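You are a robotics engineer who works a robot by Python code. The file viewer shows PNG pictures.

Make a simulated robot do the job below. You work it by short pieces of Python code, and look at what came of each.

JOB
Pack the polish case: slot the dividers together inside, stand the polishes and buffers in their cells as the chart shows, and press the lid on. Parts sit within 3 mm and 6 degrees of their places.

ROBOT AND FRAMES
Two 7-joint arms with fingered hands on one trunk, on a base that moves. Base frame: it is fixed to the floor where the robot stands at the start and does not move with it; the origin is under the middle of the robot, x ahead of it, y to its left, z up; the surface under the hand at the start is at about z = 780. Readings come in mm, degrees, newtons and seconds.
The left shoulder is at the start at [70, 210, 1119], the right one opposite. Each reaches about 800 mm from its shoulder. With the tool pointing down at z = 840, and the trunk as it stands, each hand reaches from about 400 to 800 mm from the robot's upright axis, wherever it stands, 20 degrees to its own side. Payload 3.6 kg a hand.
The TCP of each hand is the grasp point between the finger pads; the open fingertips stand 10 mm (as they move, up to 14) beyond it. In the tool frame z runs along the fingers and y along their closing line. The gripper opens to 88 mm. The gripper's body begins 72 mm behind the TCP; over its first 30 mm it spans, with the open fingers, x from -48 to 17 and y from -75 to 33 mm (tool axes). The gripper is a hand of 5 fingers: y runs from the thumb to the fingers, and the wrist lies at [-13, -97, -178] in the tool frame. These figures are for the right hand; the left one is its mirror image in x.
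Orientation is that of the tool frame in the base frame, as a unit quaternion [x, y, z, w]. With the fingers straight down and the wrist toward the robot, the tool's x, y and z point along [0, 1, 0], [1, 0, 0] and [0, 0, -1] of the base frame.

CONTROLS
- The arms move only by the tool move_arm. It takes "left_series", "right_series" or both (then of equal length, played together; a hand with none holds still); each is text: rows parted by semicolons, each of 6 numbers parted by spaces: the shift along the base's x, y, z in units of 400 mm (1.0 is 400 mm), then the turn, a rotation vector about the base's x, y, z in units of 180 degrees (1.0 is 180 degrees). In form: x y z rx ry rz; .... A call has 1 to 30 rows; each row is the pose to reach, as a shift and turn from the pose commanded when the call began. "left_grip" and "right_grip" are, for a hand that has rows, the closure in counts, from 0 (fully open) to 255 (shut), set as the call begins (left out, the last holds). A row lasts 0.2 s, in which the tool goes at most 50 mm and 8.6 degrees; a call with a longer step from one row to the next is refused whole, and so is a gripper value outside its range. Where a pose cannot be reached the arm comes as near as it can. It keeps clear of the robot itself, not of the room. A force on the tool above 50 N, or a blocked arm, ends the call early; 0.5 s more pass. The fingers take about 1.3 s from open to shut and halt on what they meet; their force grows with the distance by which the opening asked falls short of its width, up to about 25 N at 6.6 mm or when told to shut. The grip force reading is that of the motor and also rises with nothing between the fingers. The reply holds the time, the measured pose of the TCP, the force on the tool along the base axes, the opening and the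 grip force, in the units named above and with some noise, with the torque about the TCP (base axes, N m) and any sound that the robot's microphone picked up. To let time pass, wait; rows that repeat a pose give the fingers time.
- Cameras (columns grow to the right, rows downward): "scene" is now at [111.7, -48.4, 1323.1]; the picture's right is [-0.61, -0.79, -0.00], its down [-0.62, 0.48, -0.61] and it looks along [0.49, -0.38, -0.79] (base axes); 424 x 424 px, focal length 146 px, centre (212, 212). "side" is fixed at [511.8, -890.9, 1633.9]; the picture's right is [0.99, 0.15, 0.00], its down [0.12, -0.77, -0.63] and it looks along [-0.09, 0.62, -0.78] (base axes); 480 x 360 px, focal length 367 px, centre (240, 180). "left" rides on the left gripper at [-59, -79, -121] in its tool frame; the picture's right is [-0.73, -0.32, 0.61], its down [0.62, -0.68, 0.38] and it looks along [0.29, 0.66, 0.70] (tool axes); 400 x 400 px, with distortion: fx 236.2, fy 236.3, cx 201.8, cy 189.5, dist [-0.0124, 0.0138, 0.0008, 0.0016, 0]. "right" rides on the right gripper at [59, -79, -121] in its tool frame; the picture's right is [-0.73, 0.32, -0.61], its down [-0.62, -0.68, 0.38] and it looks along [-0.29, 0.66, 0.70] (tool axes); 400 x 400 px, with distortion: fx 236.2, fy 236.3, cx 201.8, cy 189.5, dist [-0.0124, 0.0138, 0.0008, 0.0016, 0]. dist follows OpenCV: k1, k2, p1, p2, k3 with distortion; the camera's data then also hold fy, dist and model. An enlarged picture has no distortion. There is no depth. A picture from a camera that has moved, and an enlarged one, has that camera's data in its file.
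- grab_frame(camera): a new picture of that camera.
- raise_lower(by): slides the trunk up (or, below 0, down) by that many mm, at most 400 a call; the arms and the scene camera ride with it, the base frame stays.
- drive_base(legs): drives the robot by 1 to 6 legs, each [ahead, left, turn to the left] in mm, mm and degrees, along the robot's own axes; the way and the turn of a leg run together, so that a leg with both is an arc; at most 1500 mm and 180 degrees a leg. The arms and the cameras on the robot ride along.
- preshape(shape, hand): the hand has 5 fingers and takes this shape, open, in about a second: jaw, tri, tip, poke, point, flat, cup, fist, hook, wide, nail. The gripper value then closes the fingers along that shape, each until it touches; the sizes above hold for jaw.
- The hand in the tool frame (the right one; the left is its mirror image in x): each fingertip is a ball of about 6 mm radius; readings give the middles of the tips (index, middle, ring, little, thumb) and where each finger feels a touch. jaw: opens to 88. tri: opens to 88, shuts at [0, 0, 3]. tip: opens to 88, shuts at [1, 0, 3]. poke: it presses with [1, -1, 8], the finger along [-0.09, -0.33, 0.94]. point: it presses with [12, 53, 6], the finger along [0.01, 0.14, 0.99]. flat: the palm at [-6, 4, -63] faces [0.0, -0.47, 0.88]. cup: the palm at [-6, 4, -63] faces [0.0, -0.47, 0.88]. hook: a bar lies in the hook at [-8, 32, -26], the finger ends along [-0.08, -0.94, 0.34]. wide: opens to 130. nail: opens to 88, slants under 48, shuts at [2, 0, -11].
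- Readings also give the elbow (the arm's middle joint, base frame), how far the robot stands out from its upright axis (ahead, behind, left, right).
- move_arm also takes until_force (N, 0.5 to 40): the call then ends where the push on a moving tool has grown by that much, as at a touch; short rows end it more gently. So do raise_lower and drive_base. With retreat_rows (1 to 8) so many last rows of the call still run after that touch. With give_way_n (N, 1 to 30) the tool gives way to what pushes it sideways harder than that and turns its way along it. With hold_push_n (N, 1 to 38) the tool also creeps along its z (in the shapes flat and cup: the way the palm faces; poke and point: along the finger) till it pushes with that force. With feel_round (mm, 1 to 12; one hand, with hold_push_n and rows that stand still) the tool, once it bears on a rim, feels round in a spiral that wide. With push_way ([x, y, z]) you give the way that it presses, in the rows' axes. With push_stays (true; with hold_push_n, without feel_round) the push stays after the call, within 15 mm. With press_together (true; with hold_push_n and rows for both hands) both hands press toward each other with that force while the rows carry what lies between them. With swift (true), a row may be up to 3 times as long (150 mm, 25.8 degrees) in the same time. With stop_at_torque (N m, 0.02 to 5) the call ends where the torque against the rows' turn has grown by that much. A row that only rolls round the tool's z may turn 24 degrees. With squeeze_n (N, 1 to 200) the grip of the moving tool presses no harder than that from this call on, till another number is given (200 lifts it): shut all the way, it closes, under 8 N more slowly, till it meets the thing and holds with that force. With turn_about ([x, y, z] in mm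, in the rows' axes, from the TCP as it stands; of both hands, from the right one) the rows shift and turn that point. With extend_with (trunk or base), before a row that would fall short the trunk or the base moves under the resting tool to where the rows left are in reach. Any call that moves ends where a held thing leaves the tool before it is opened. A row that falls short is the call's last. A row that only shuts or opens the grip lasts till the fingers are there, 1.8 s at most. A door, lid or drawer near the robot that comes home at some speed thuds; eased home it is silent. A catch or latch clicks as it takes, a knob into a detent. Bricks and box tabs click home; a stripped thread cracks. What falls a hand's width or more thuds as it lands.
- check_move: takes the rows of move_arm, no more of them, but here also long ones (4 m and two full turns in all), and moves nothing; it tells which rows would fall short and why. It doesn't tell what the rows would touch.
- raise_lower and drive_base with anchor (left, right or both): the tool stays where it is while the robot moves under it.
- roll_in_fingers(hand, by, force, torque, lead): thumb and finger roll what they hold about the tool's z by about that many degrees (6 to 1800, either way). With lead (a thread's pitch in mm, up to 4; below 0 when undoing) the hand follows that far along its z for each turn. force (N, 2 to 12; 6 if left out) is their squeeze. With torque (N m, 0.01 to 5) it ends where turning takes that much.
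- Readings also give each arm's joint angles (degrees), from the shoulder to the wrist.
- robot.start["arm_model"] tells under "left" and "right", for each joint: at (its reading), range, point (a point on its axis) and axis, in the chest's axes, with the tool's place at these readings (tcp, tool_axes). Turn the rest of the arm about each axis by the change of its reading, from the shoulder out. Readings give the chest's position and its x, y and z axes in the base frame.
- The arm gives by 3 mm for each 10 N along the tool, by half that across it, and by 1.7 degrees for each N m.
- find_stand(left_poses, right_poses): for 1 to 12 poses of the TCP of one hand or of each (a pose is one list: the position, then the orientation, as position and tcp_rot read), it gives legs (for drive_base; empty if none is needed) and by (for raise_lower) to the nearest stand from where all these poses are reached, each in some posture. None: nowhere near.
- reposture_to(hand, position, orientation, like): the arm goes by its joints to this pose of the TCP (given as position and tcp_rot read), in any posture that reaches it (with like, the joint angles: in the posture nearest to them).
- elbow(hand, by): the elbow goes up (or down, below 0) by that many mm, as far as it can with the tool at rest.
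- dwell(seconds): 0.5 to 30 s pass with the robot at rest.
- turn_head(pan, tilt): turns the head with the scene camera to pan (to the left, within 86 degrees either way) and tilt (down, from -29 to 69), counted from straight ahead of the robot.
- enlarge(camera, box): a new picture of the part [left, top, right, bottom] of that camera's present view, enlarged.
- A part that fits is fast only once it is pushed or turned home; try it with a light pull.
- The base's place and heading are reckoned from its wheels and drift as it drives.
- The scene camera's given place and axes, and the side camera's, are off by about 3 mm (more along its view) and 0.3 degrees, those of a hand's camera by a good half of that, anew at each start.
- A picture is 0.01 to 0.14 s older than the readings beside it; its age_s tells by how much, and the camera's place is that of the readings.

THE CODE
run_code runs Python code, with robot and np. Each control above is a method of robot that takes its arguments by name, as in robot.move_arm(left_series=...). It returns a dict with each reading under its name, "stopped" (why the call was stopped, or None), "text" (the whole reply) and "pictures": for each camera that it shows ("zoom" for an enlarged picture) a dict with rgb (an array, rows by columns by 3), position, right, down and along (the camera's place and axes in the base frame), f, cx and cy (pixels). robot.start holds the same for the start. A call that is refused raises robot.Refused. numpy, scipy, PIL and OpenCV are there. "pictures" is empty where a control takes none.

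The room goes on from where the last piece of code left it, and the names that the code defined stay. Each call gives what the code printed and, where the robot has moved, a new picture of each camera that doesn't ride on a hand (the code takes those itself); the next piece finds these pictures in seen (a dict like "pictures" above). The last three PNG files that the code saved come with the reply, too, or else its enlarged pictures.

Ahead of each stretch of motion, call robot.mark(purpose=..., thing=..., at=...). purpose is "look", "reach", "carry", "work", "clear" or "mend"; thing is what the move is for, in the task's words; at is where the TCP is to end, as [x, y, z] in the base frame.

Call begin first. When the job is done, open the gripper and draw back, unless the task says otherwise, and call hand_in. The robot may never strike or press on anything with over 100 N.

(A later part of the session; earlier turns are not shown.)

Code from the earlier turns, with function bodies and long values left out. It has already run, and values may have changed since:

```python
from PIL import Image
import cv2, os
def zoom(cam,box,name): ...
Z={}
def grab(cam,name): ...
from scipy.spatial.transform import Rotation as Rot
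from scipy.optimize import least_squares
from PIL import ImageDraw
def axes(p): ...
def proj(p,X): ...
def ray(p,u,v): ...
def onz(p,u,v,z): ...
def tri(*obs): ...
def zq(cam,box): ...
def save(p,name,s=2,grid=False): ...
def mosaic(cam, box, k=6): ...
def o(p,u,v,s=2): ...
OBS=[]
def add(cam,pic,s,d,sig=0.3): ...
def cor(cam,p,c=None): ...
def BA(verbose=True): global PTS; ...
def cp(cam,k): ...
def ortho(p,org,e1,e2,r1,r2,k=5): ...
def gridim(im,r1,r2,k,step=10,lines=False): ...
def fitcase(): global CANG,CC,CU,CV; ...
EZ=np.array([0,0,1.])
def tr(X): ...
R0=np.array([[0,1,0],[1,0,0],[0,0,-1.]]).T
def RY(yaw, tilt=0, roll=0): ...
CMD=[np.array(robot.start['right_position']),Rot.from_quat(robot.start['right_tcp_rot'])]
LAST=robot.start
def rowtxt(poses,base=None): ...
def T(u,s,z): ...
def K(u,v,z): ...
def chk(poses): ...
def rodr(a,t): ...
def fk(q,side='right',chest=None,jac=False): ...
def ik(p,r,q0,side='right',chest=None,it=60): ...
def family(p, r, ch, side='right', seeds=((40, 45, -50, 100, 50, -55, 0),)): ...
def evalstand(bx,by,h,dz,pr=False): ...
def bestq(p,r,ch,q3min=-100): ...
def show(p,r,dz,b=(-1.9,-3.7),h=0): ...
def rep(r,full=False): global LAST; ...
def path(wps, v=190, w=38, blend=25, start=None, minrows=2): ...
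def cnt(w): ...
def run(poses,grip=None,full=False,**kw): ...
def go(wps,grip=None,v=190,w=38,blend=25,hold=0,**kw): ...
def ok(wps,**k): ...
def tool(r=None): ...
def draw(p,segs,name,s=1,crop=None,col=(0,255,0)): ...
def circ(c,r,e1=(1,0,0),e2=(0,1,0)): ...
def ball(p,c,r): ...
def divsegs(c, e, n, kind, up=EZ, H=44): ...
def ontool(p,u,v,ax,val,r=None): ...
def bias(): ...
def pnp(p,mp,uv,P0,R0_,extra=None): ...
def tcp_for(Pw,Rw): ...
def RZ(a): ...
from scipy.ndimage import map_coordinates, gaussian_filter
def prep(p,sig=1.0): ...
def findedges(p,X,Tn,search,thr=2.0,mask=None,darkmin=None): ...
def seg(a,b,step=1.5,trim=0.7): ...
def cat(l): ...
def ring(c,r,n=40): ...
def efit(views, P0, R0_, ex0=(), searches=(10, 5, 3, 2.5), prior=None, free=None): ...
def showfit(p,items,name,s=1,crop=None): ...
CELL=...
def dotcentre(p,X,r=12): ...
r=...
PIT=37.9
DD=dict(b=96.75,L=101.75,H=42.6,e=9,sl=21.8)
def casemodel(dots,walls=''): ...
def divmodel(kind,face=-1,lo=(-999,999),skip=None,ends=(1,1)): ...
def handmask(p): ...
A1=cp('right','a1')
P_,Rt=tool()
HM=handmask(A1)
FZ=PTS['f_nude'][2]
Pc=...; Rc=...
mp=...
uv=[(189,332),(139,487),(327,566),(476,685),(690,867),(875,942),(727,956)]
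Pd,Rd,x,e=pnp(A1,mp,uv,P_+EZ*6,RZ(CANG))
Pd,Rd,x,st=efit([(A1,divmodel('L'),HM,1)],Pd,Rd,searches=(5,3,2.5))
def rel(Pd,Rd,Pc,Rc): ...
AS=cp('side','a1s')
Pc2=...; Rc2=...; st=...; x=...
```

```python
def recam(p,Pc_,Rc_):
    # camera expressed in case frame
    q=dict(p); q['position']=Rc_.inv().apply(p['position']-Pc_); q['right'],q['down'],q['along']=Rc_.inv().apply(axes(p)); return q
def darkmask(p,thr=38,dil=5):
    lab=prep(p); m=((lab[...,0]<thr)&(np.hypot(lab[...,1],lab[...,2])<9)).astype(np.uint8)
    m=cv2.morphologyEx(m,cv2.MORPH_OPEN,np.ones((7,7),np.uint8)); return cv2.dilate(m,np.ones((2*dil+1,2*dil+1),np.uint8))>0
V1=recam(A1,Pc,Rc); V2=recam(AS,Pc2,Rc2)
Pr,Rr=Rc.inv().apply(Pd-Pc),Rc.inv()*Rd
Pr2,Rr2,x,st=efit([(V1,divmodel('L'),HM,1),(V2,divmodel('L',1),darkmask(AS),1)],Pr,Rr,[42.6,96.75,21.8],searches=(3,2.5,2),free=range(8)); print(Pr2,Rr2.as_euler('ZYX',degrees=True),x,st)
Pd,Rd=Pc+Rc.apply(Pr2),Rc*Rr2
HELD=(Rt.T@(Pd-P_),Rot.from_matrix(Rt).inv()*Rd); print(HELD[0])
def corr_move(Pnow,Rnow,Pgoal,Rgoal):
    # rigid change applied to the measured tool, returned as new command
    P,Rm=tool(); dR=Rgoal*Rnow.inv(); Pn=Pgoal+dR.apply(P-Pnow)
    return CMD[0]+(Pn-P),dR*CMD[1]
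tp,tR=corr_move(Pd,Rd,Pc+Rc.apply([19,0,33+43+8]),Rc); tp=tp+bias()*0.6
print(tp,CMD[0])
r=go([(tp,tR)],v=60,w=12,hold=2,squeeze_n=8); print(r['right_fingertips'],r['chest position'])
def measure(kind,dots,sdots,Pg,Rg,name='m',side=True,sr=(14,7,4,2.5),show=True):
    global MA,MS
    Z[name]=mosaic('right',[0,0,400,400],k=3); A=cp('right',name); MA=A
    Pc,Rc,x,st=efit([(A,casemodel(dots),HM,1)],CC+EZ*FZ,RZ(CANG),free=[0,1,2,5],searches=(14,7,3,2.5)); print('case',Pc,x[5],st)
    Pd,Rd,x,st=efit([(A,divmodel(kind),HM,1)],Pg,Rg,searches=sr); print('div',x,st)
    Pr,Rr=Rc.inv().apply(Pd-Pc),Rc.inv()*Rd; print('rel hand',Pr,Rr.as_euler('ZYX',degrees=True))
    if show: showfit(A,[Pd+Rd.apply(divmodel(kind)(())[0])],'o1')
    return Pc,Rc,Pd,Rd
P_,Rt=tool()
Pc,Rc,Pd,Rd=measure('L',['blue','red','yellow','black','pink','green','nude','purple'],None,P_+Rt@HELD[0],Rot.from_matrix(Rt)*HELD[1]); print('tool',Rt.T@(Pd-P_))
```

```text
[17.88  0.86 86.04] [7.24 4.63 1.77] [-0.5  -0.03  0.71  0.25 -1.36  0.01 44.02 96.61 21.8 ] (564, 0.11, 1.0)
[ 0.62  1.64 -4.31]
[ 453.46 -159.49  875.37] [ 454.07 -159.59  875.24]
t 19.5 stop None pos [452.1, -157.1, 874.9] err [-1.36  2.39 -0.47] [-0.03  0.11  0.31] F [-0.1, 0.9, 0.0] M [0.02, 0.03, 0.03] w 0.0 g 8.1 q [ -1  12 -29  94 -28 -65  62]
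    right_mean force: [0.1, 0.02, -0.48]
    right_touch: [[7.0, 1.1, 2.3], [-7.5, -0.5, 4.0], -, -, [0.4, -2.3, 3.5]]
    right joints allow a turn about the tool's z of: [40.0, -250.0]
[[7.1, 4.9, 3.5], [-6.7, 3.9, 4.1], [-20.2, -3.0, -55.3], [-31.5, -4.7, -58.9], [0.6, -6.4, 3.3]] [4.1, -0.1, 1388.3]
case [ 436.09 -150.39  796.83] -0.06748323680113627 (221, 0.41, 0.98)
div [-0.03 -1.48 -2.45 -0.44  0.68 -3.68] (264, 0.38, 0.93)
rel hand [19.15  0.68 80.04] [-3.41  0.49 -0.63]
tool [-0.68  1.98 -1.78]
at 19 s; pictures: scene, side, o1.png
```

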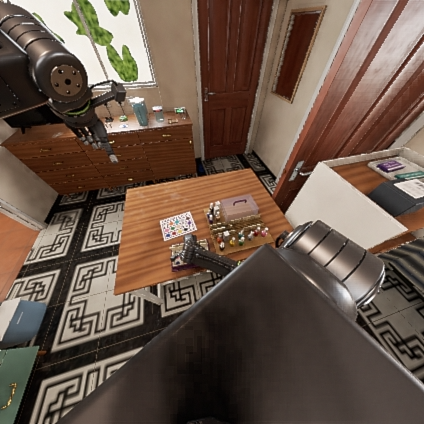

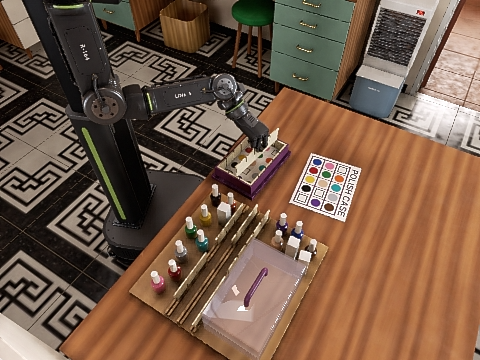

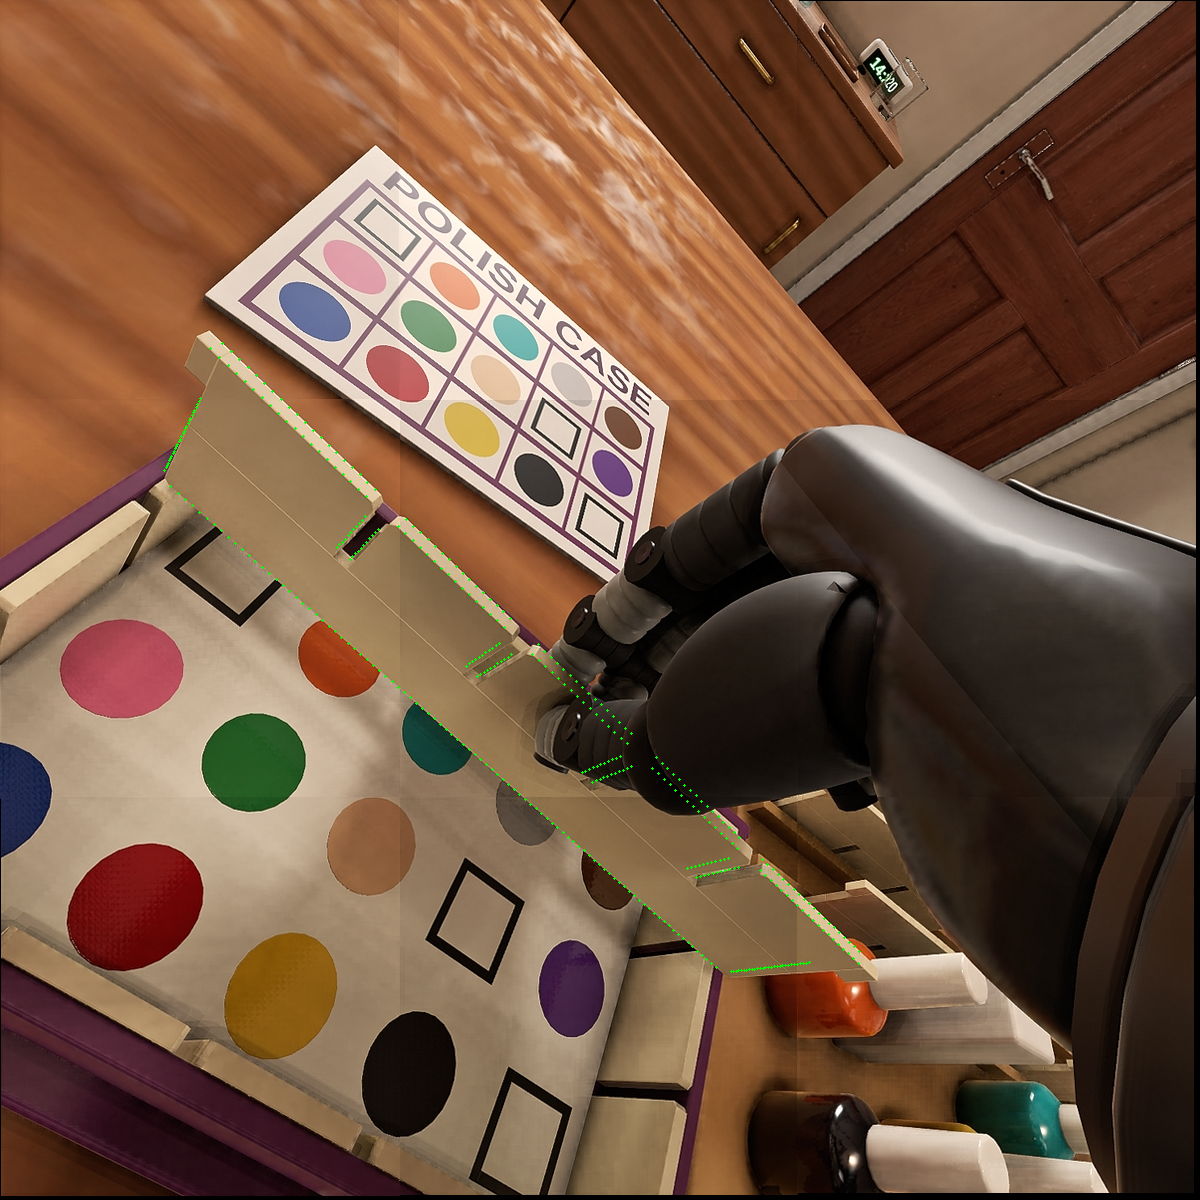

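```python
DD.update(H=44.0,b=96.6)
def two(kind,A,Pc,Rc,Pd,Rd,sdots,face=1,sr=(6,4,2.5,2),show=True):
    global MS
    Z['ms']=mosaic('side',[210,110,300,205]); AS=cp('side','ms'); MS=AS; dm=darkmask(AS)
    Pc2,Rc2,x,st=efit([(AS,casemodel(sdots),None,1)],CC+EZ*FZ,RZ(CANG),free=[0,1,5],searches=(6,3,2)); print('case side',Pc2,x[5],st)
    V1=recam(A,Pc,Rc); V2=recam(AS,Pc2,Rc2)
    Pr,Rr,x,st=efit([(V1,divmodel(kind),HM,1),(V2,divmodel(kind,face),dm,1)],Rc.inv().apply(Pd-Pc),Rc.inv()*Rd,searches=sr)
    print('rel two',Pr,Rr.as_euler('ZYX',degrees=True),st)
    b=DD['b']-(0 if kind=='L' else PIT); print(' bottom ends',Pr+Rr.apply([0,b,-44]),Pr+Rr.apply([0,-b,-44]))
    if show:
        showfit(V1,[Pr+Rr.apply(divmodel(kind)(())[0])],'o1'); showfit(V2,[Pr+Rr.apply(divmodel(kind,face)(())[0])],'o2',2.5,(60,50,500,500))
    return Pc+Rc.apply(Pr),Rc*Rr
Pd,Rd,x,st=efit([(MA,divmodel('L'),HM,1)],P_+Rt@HELD[0],Rot.from_matrix(Rt)*HELD[1],searches=(20,14,7,4,2.5)); print(x,st, rel(Pd,Rd,Pc,Rc))
Pd,Rd=two('L',MA,Pc,Rc,Pd,Rd,['red','yellow','black','orange','teal','grey']); print('tool',Rt.T@(Pd-P_))
```

```text
[-2.57 -0.65  0.55 -1.6  -1.13 -3.78] (322, 0.16, 0.97) (array([16.51,  0.28, 83.04]), array([-3.49, -1.66, -0.8 ]))
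case side [ 437.05 -150.39  797.31] -0.006235429923054544 (151, 0.09, 0.87)
rel two [16.75  0.33 82.76] [-3.52 -1.55 -0.82] (631, 0.18, 0.98)
 bottom ends [23.87 96.03 37.39] [ 11.92 -96.78  40.17]
tool [-0.99 -0.17 -4.71]
at 19 s; pictures: o1.png, o2.png
```

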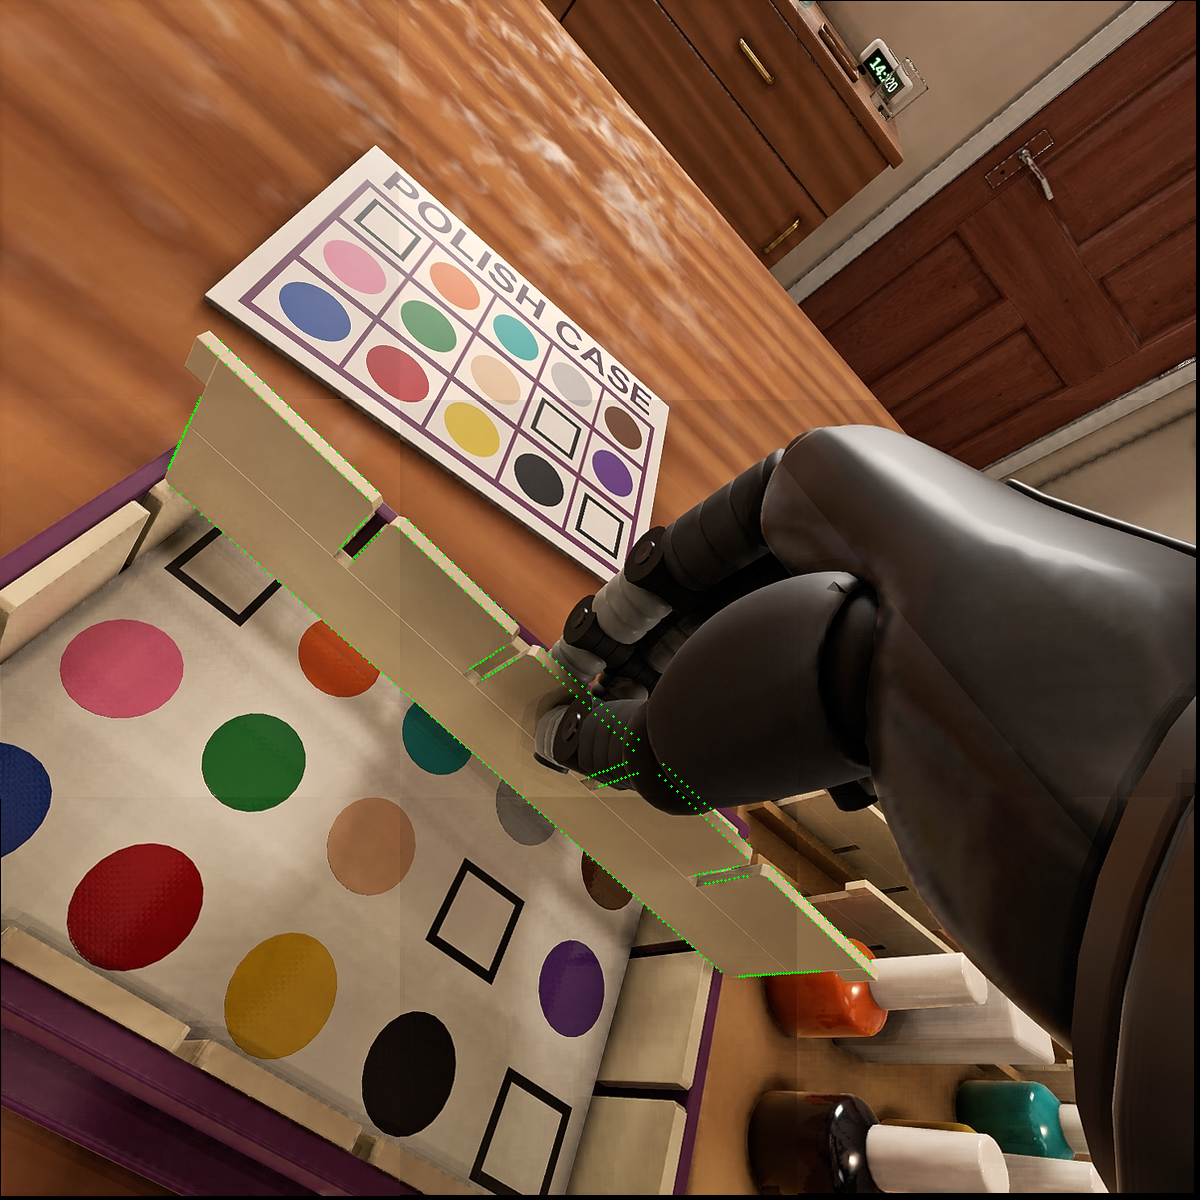

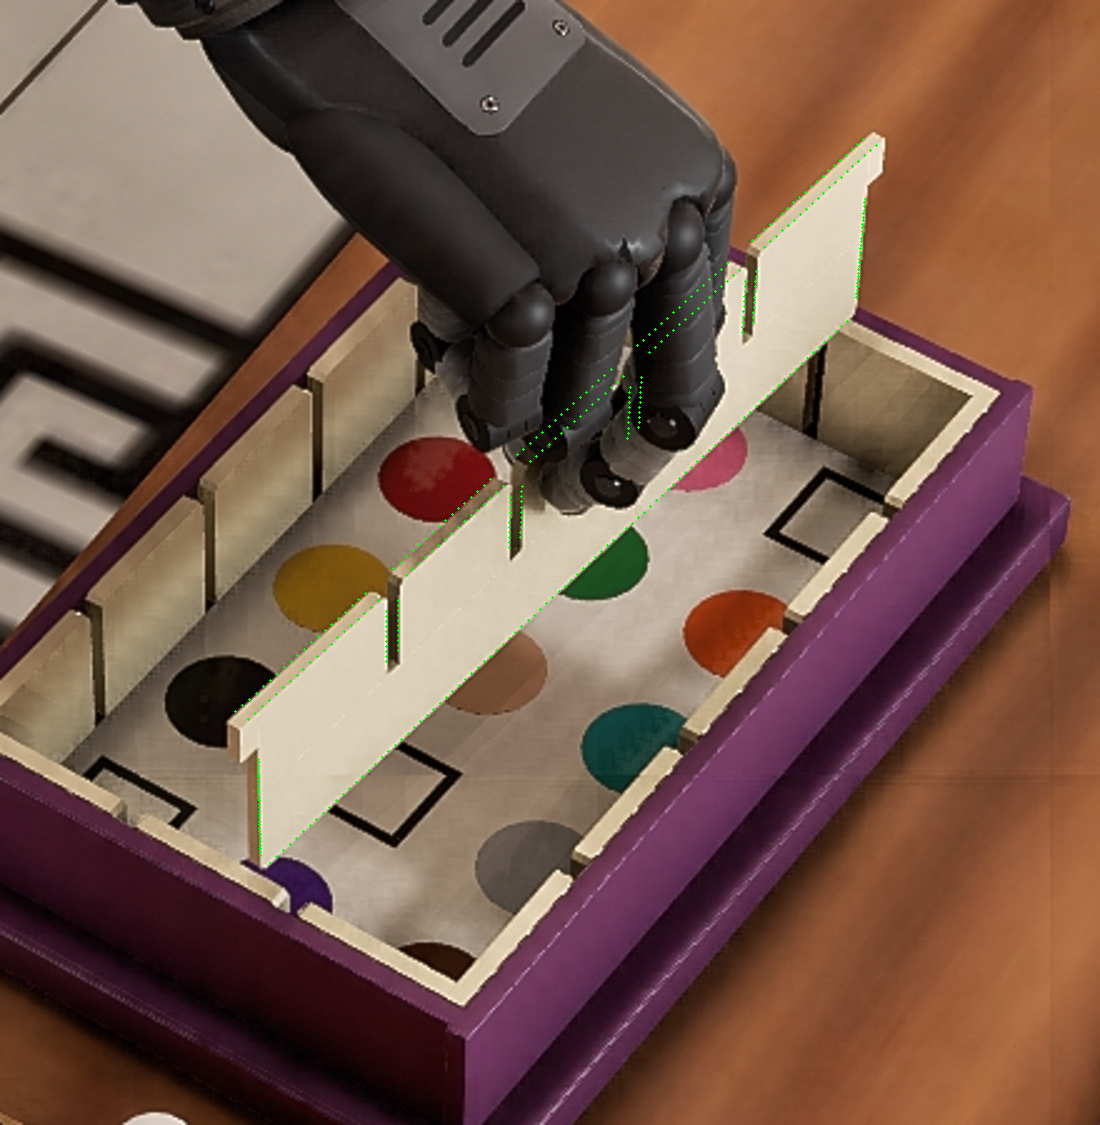

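```python
def sethold(Pd,Rd):
    global HELD
    P,Rm=tool(); HELD=(Rm.T@(Pd-P),Rot.from_matrix(Rm).inv()*Rd); print('held',HELD[0],(Rot.from_matrix(R0)*HELD[1]).as_euler('ZYX',degrees=True))
def heldnow():
    P,Rm=tool(); return P+Rm@HELD[0],Rot.from_matrix(Rm)*HELD[1]
sethold(Pd,Rd)
tp,tR=corr_move(Pd,Rd,Pc+Rc.apply([PIT/2,0,33+44+2.5]),Rc)
r=go([(tp,tR)],v=40,w=10,hold=2); print(r['right_fingertips'])
LD=['blue','red','yellow','black','pink','green','nude','purple']
Pc,Rc,Pd,Rd=measure('L',LD,None,*heldnow())
Pd,Rd=two('L',MA,Pc,Rc,Pd,Rd,['red','yellow','black','orange','teal','grey']); sethold(Pd,Rd)
```

```text
held [-0.99 -0.17 -4.71] [-6.4   3.99  0.16]
t 20.3 stop None pos [453.0, -158.8, 872.6] err [-2.16  1.8   0.49] [-0.33 -0.21 -0.05] F [-0.5, 0.4, -0.3] M [0.03, 0.02, 0.0] w 0.0 g 7.6 q [ -1  13 -29  94 -24 -63  60]
    right_mean force: [-0.46, 0.21, -0.4]
    right_touch: [[7.0, 1.8, 2.6], [-7.7, -0.6, 4.0], -, -, [-0.5, -2.3, 2.7]]
    right joints allow a turn about the tool's z of: [40.0, -240.0]
[[7.1, 6.2, 3.2], [-6.7, 3.9, 4.1], [-20.2, -3.0, -55.3], [-31.5, -4.7, -58.9], [0.6, -6.4, 3.3]]
case [ 436.39 -149.11  797.33] 0.06451687227579561 (222, 0.42, 0.99)
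div [ 1.11  1.66  0.2  -0.31  0.35 -0.14] (338, 0.16, 0.99)
rel hand [19.01 -0.21 80.16] [-0.63 -0.25 -0.55]
case side [ 437.06 -150.4   797.31] 0.008091956143637998 (167, 0.1, 0.9)
rel two [19.18 -0.13 79.96] [-0.69 -0.17 -0.62] (629, 0.16, 0.97)
 bottom ends [20.47 95.98 34.92] [ 18.13 -97.2   37.01]
held [ 1.02  0.46 -4.69] [-6.6   4.23 -0.35]
at 20 s; pictures: scene, side, o1.png, o2.png
```

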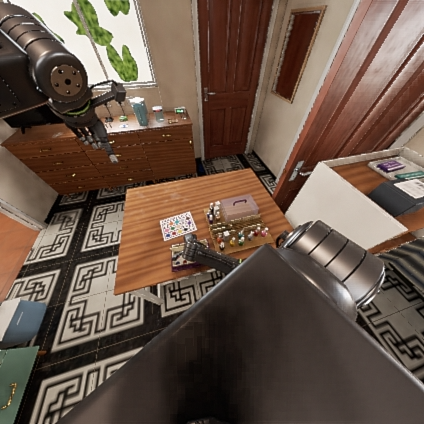

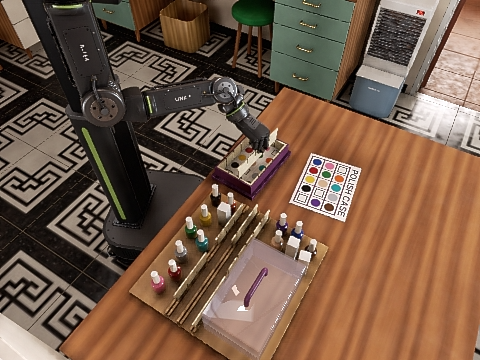

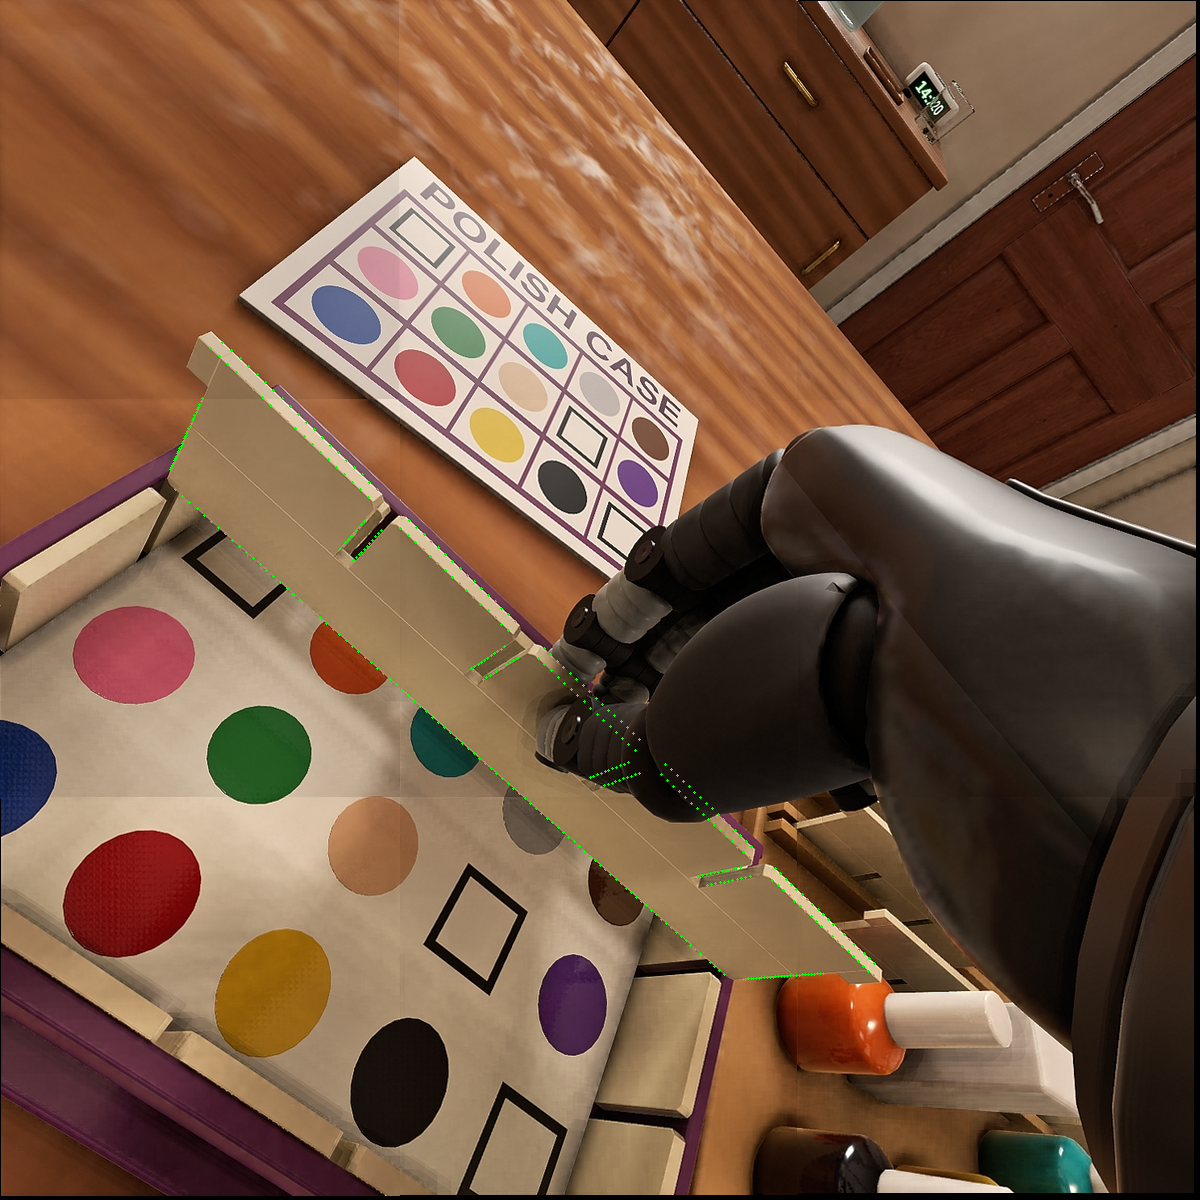

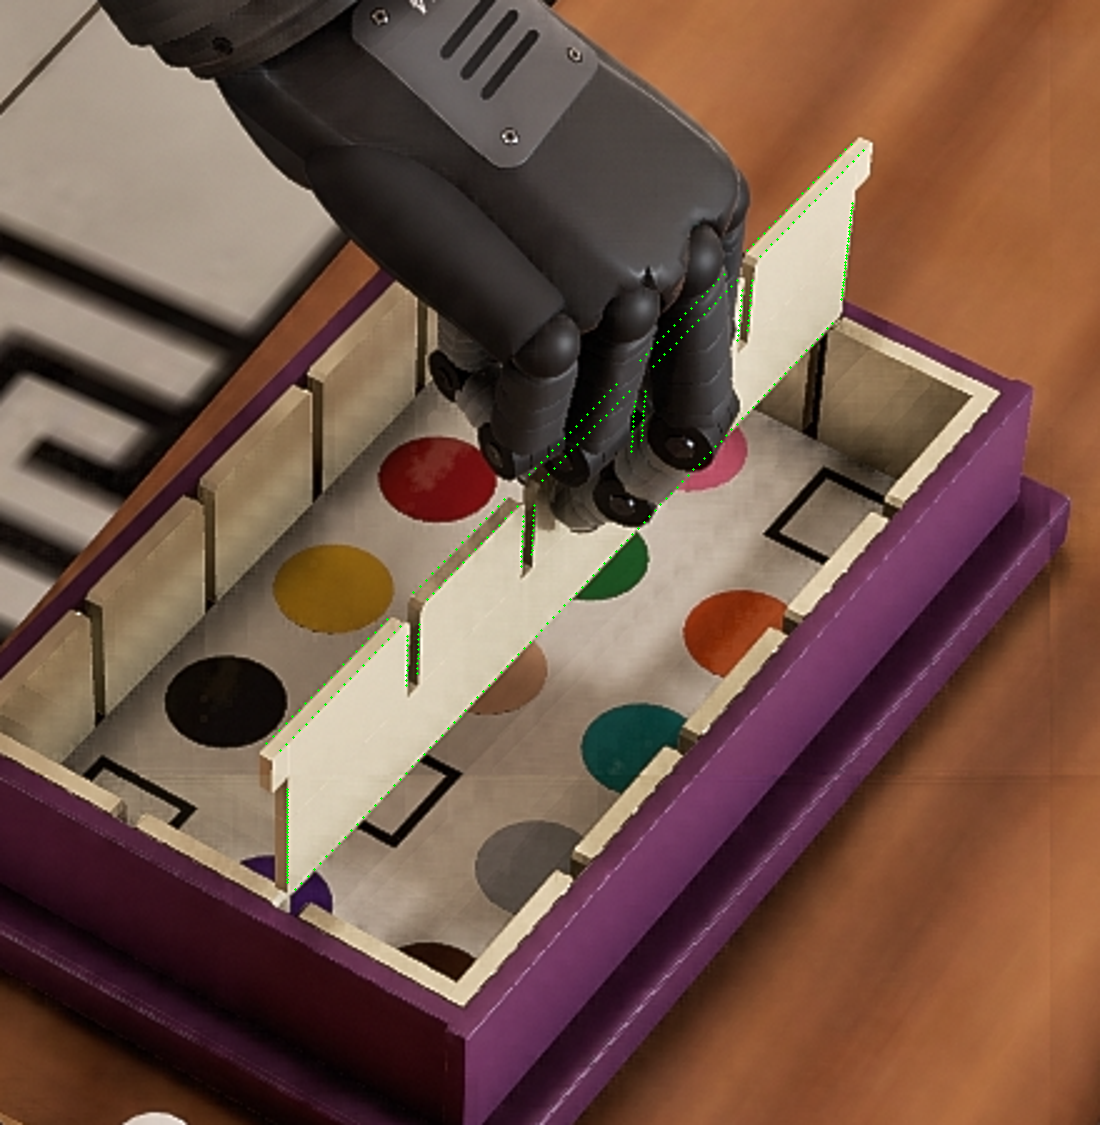

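```python
for k in ('m','a1'): pass
P,Rm=tool(); print('cam in tool',Rm.T@(Z['m']['position']-P))
tp,tR=corr_move(Pd,Rd,Pc+Rc.apply([PIT/2,0,33+44+1.5]),Rc)
def insert(tp,tR,depth,f=4,first=2):
    ps=path([(tp,tR)],v=20,w=6)+[(tp-EZ*d,tR) for d in np.r_[np.arange(1.5,6,1.5),np.arange(7,depth,4.5),depth]]
    return run(ps,until_force=f)
r=insert(tp,tR,35.5); print(r['right_fingertips'])
Pc,Rc,Pd,Rd=measure('L',LD,None,*heldnow())
Z['ms']=mosaic('side',[210,110,300,205]); save(Z['ms'],'o2',2)
```

```text
cam in tool [  58.44  -78.86 -121.52]
t 23.0 stop stopped in row 11 (right hand): the force on the tool changed by as much as was asked; the commanded pose now lies on the row's line, as far along as the tool got pos [453.9, -160.6, 852.6] err [0. 0. 0.] [0. 0. 0.] F [0.1, -0.8, 0.9] M [-0.03, 0.0, -0.02] w 0.0 g 7.9 q [ -1  13 -29  90 -24 -59  61]
    right_touch: [[6.1, 0.7, 3.0], [-7.2, -0.3, 2.6], -, -, [-1.3, -3.4, 2.9]]
    right joints allow a turn about the tool's z of: [50.0, -80.0]
    stopped in row 11 (right hand): the force on the tool changed by as much as was asked; the commanded pose now lies on the row's line, as far along as the tool got
[[7.2, 4.5, 3.3], [-6.7, 2.3, 4.6], [-20.2, -3.0, -55.3], [-31.5, -4.7, -58.9], [-0.5, -7.0, 3.3]]
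case [ 438.25 -149.89  796.38] -0.08342288848200398 (222, 0.48, 0.95)
div [ 1.31  0.28  0.46 -2.45  5.88 -0.77] (138, 0.79, 0.59)
rel hand [19.85 -0.63 61.39] [-0.99  4.38 -4.89]
at 23 s; pictures: scene, side, o1.png, o2.png
```

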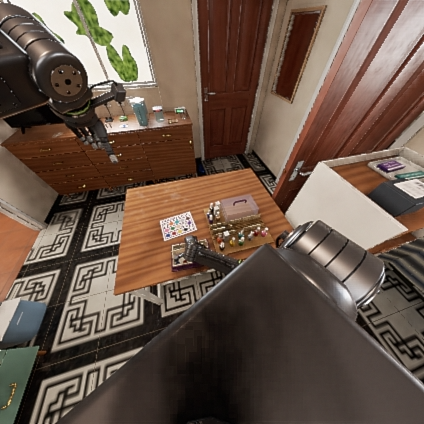

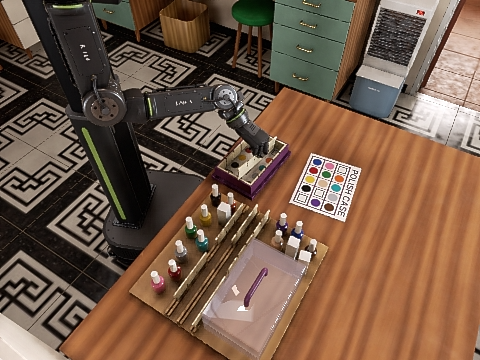

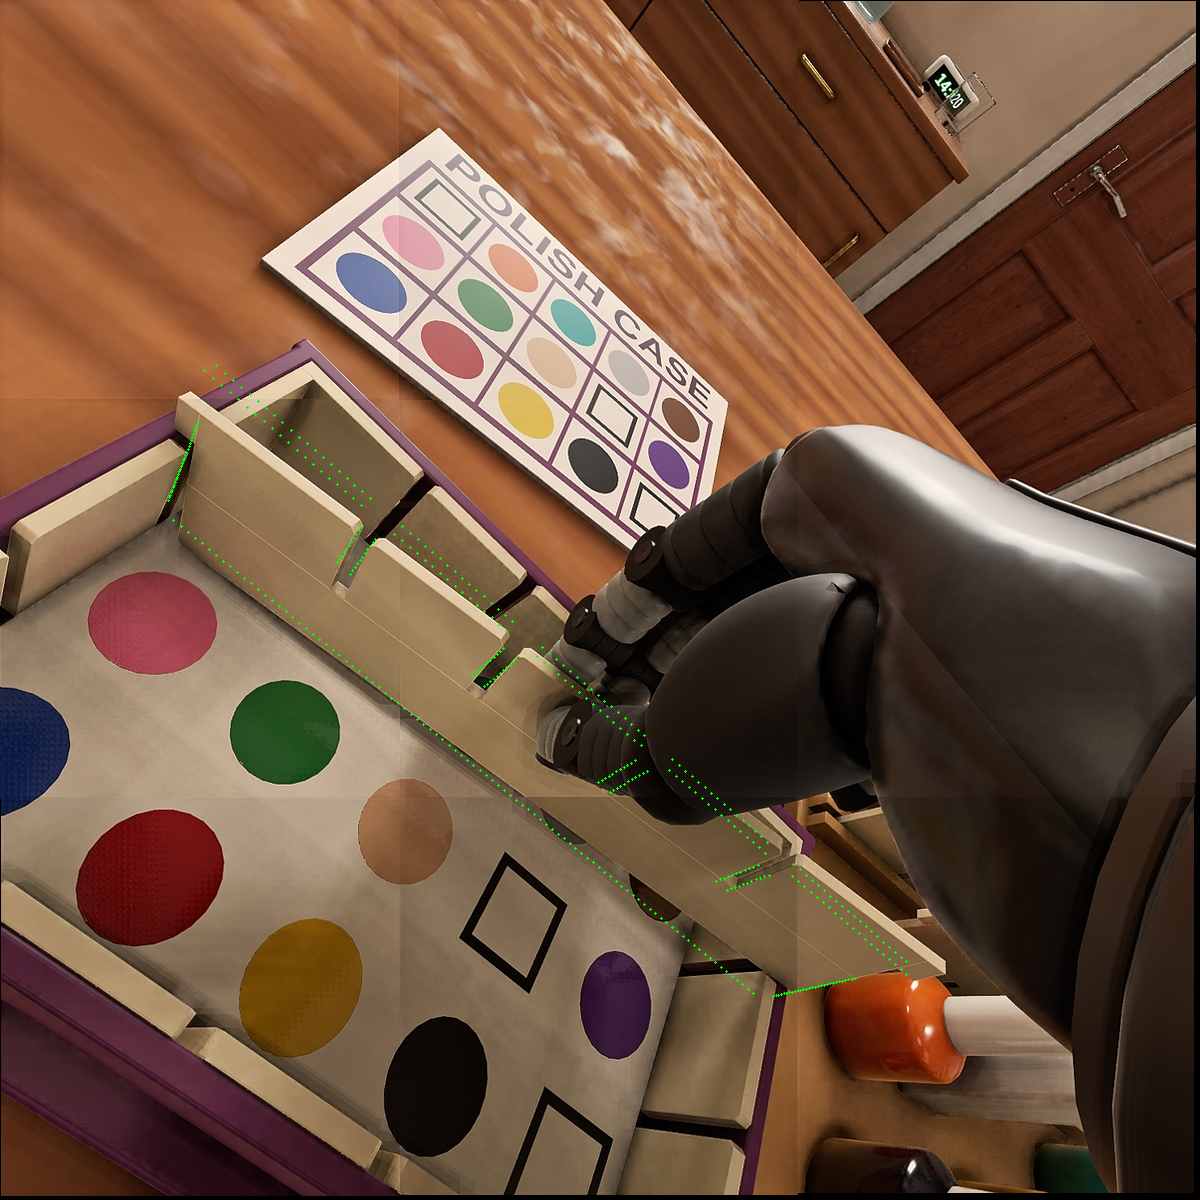

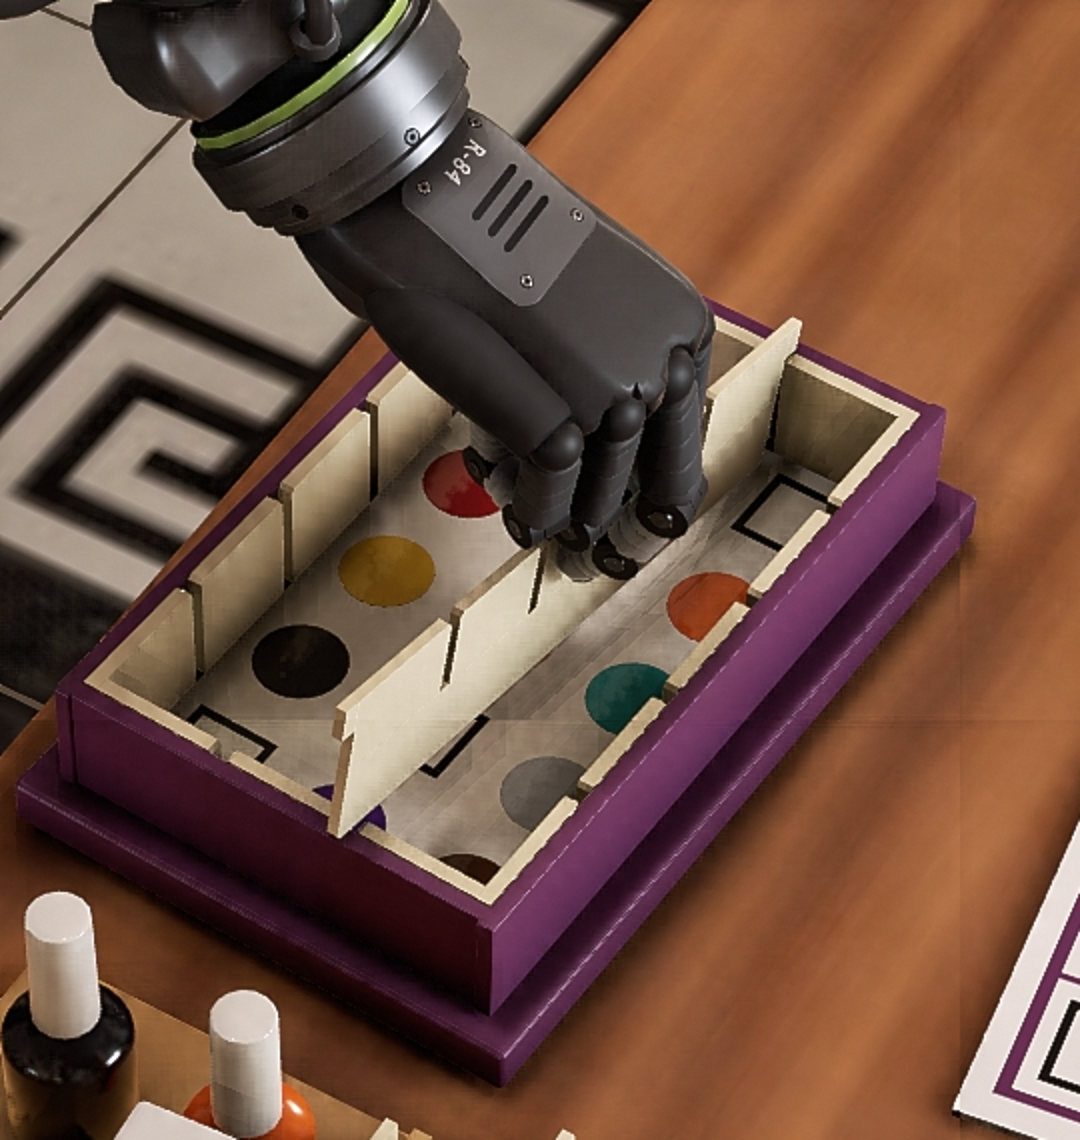

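```python
mp=[(1.5,101.6,0),(-1.5,96.6,-44),(-1.5,58.8,-22),(-1.5,17.2,-22),(-1.5,-55.2,-22),(1.5,-101.6,0),(-1.5,-96.6,-44)]
uv=[(190,391),(180,541),(333,585),(477,696),(724,880),(945,967),(775,998)]
Pd,Rd,x,e=pnp(MA,mp,uv,*heldnow()); print(x,e.T)
Pd,Rd=two('L',MA,Pc,Rc,Pd,Rd,['red','yellow','black','orange','teal','grey'],sr=(4,2.5,2)); sethold(Pd,Rd)
Z['zz']=mosaic('right',[215,295,281.6,361.6]); save(Z['zz'],'o3',2)
```

```text
[ 1.15  1.17 -0.98 -8.54  4.71 -0.83] [[ 3.63 -1.13 -3.5   0.06 -5.07 -5.61 12.7 ]
 [-2.08 -2.97  1.86  3.11  3.1  -0.46 -2.69]]
case side [ 437.04 -150.4   797.31] -0.008924851115173646 (163, 0.11, 0.89)
rel two [19.52  0.1  60.54] [ -0.47   1.14 -10.21] (582, 0.17, 0.97)
 bottom ends [19.03 87.38  0.13] [  18.16 -102.76   34.36]
held [ 2.5   1.31 -4.24] [ -7.06   5.09 -10.58]
at 23 s; pictures: o1.png, o2.png, o3.png
```

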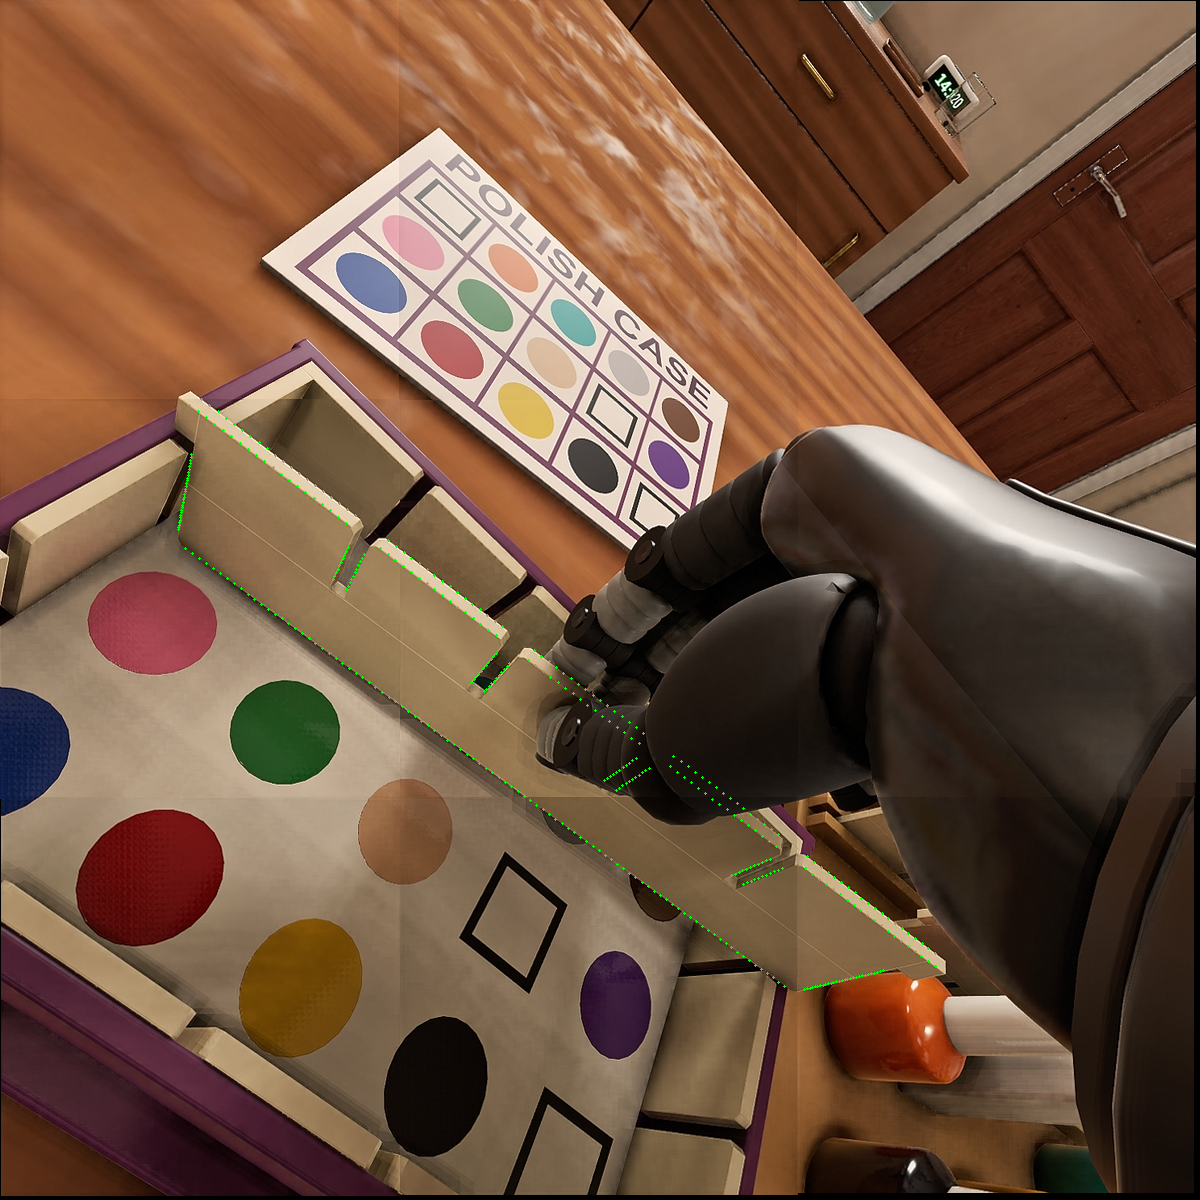

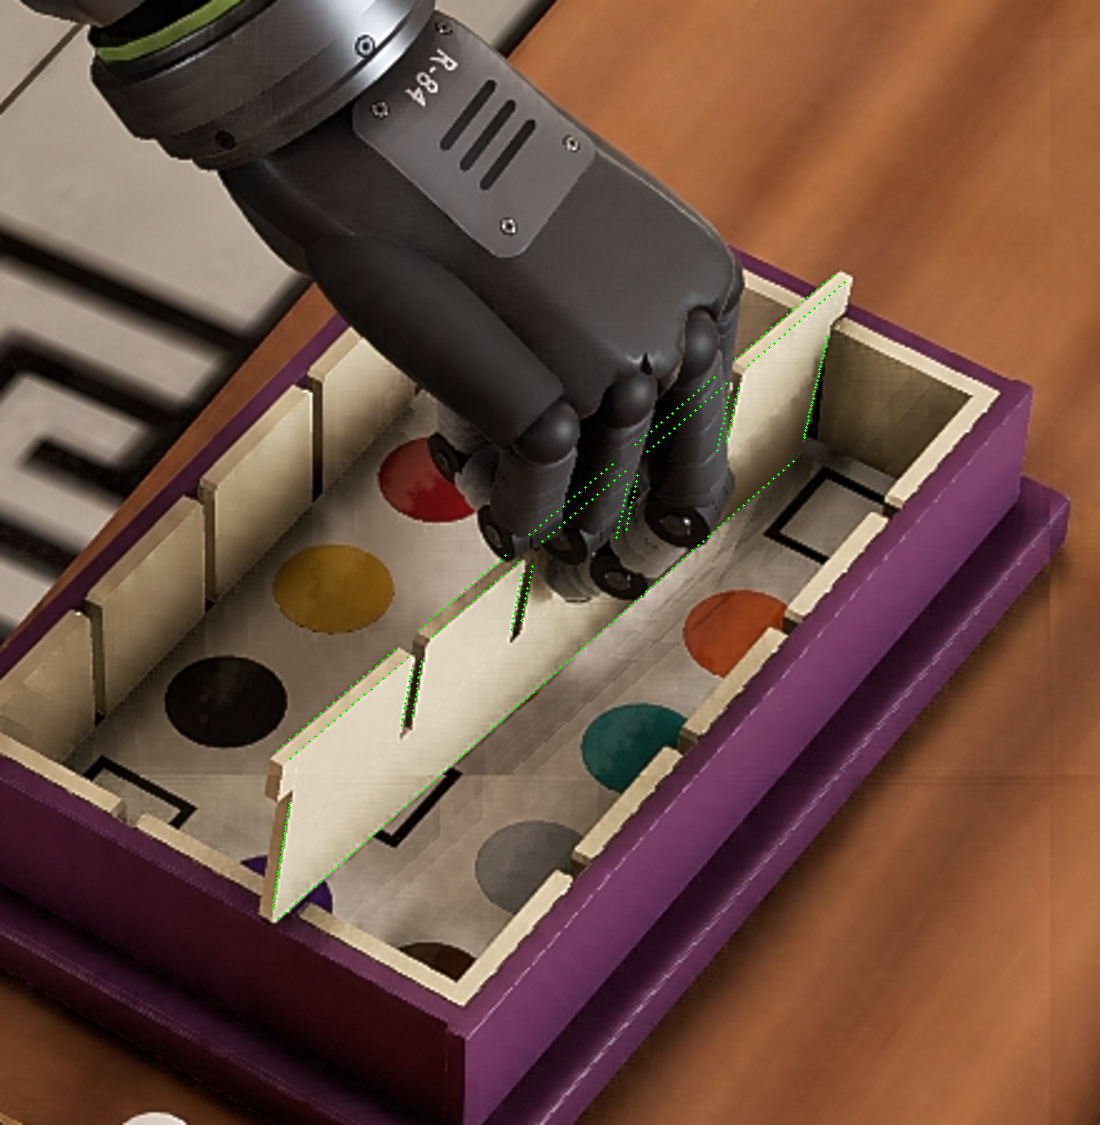

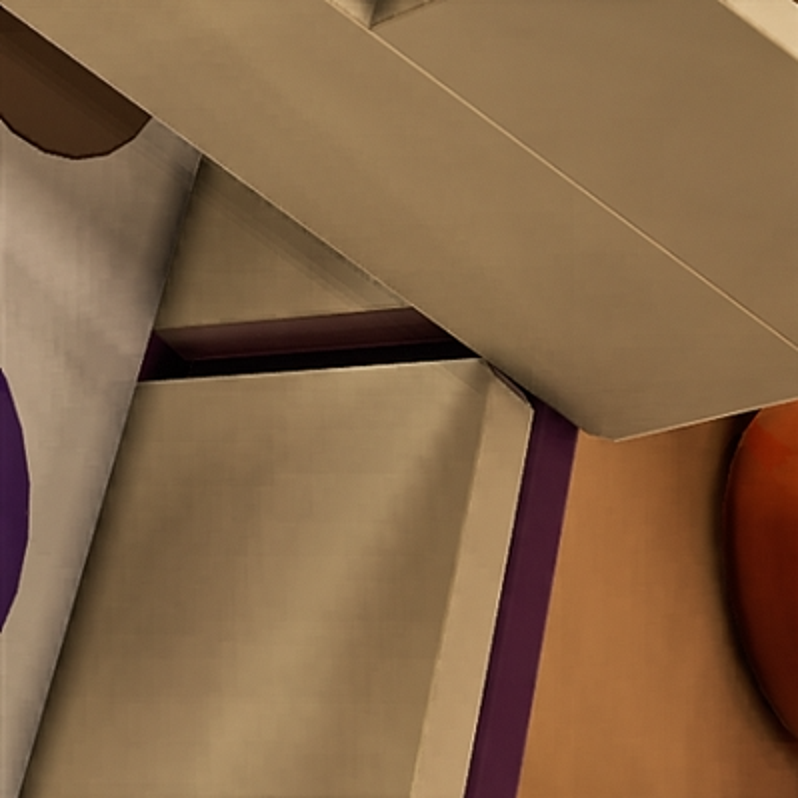

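```python
robot.mark(purpose='mend',thing='first long divider',at=[float(v) for v in K(19,0,837)])
def divpose(u,th,vface,zr,b=96.6):
    # left end low by th deg; left face at rim height at vface; right bottom corner at zr (case frame)
    t=np.radians(th); zl=zr-2*b*np.sin(t); vl=vface-max(0,33-zl)*np.tan(t)
    vm=vl-b*np.cos(t); zm=(zl+zr)/2
    return np.array([u,vm+44*np.sin(t),zm+44*np.cos(t)]),Rot.from_euler('x',-th,degrees=True)
a,b=divpose(PIT/2,3.5,97.4,34.5); print(a)
tp,tR=corr_move(Pd,Rd,Pc+Rc.apply(a),Rc*b)
r=run(path([(tp,tR)],v=20,w=8)+[(tp,tR)],until_force=3); print(r['right_fingertips'])
Pc,Rc,Pd,Rd=measure('L',LD,None,*heldnow(),show=False)
Pd,Rd=two('L',MA,Pc,Rc,Pd,Rd,['red','yellow','black','orange','teal','grey']); sethold(Pd,Rd)
```

```text
[18.95  3.04 72.52]
t 24.9 stop None pos [454.2, -155.7, 863.5] err [-0.85  1.61 -0.79] [ 0.06 -0.06 -0.07] F [0.4, -0.5, -0.8] M [0.02, 0.06, 0.0] w 0.0 g 7.7 q [ -4  15 -28  94 -22 -54  63]
    right_touch: [[7.1, 1.5, 3.5], [-7.3, -0.3, 3.7], -, -, [-1.3, -1.8, 3.1]]
    right joints allow a turn about the tool's z of: [50.0, -70.0]
[[7.3, 6.0, 2.7], [-7.7, 4.0, 4.3], [-20.2, -3.0, -55.3], [-31.5, -4.7, -58.9], [-0.5, -7.0, 3.3]]
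case [ 437.17 -149.87  797.32] -0.005994470171404283 (227, 0.41, 0.98)
div [-1.03 -1.41  0.02 -0.3  -0.31  0.13] (331, 0.14, 0.95)
rel hand [18.16  2.8  70.8 ] [-0.01 -0.45 -3.55]
case side [ 437.05 -150.4   797.31] -0.005500539438522484 (155, 0.11, 0.9)
rel two [18.27  2.75 70.67] [ 0.03 -0.39 -3.49] (614, 0.16, 0.97)
 bottom ends [18.57 96.49 20.88] [ 18.58 -96.35  32.62]
held [ 0.75  0.94 -4.36] [ -6.85   4.75 -10.63]
at 25 s; pictures: scene, side, o1.png, o2.png
```

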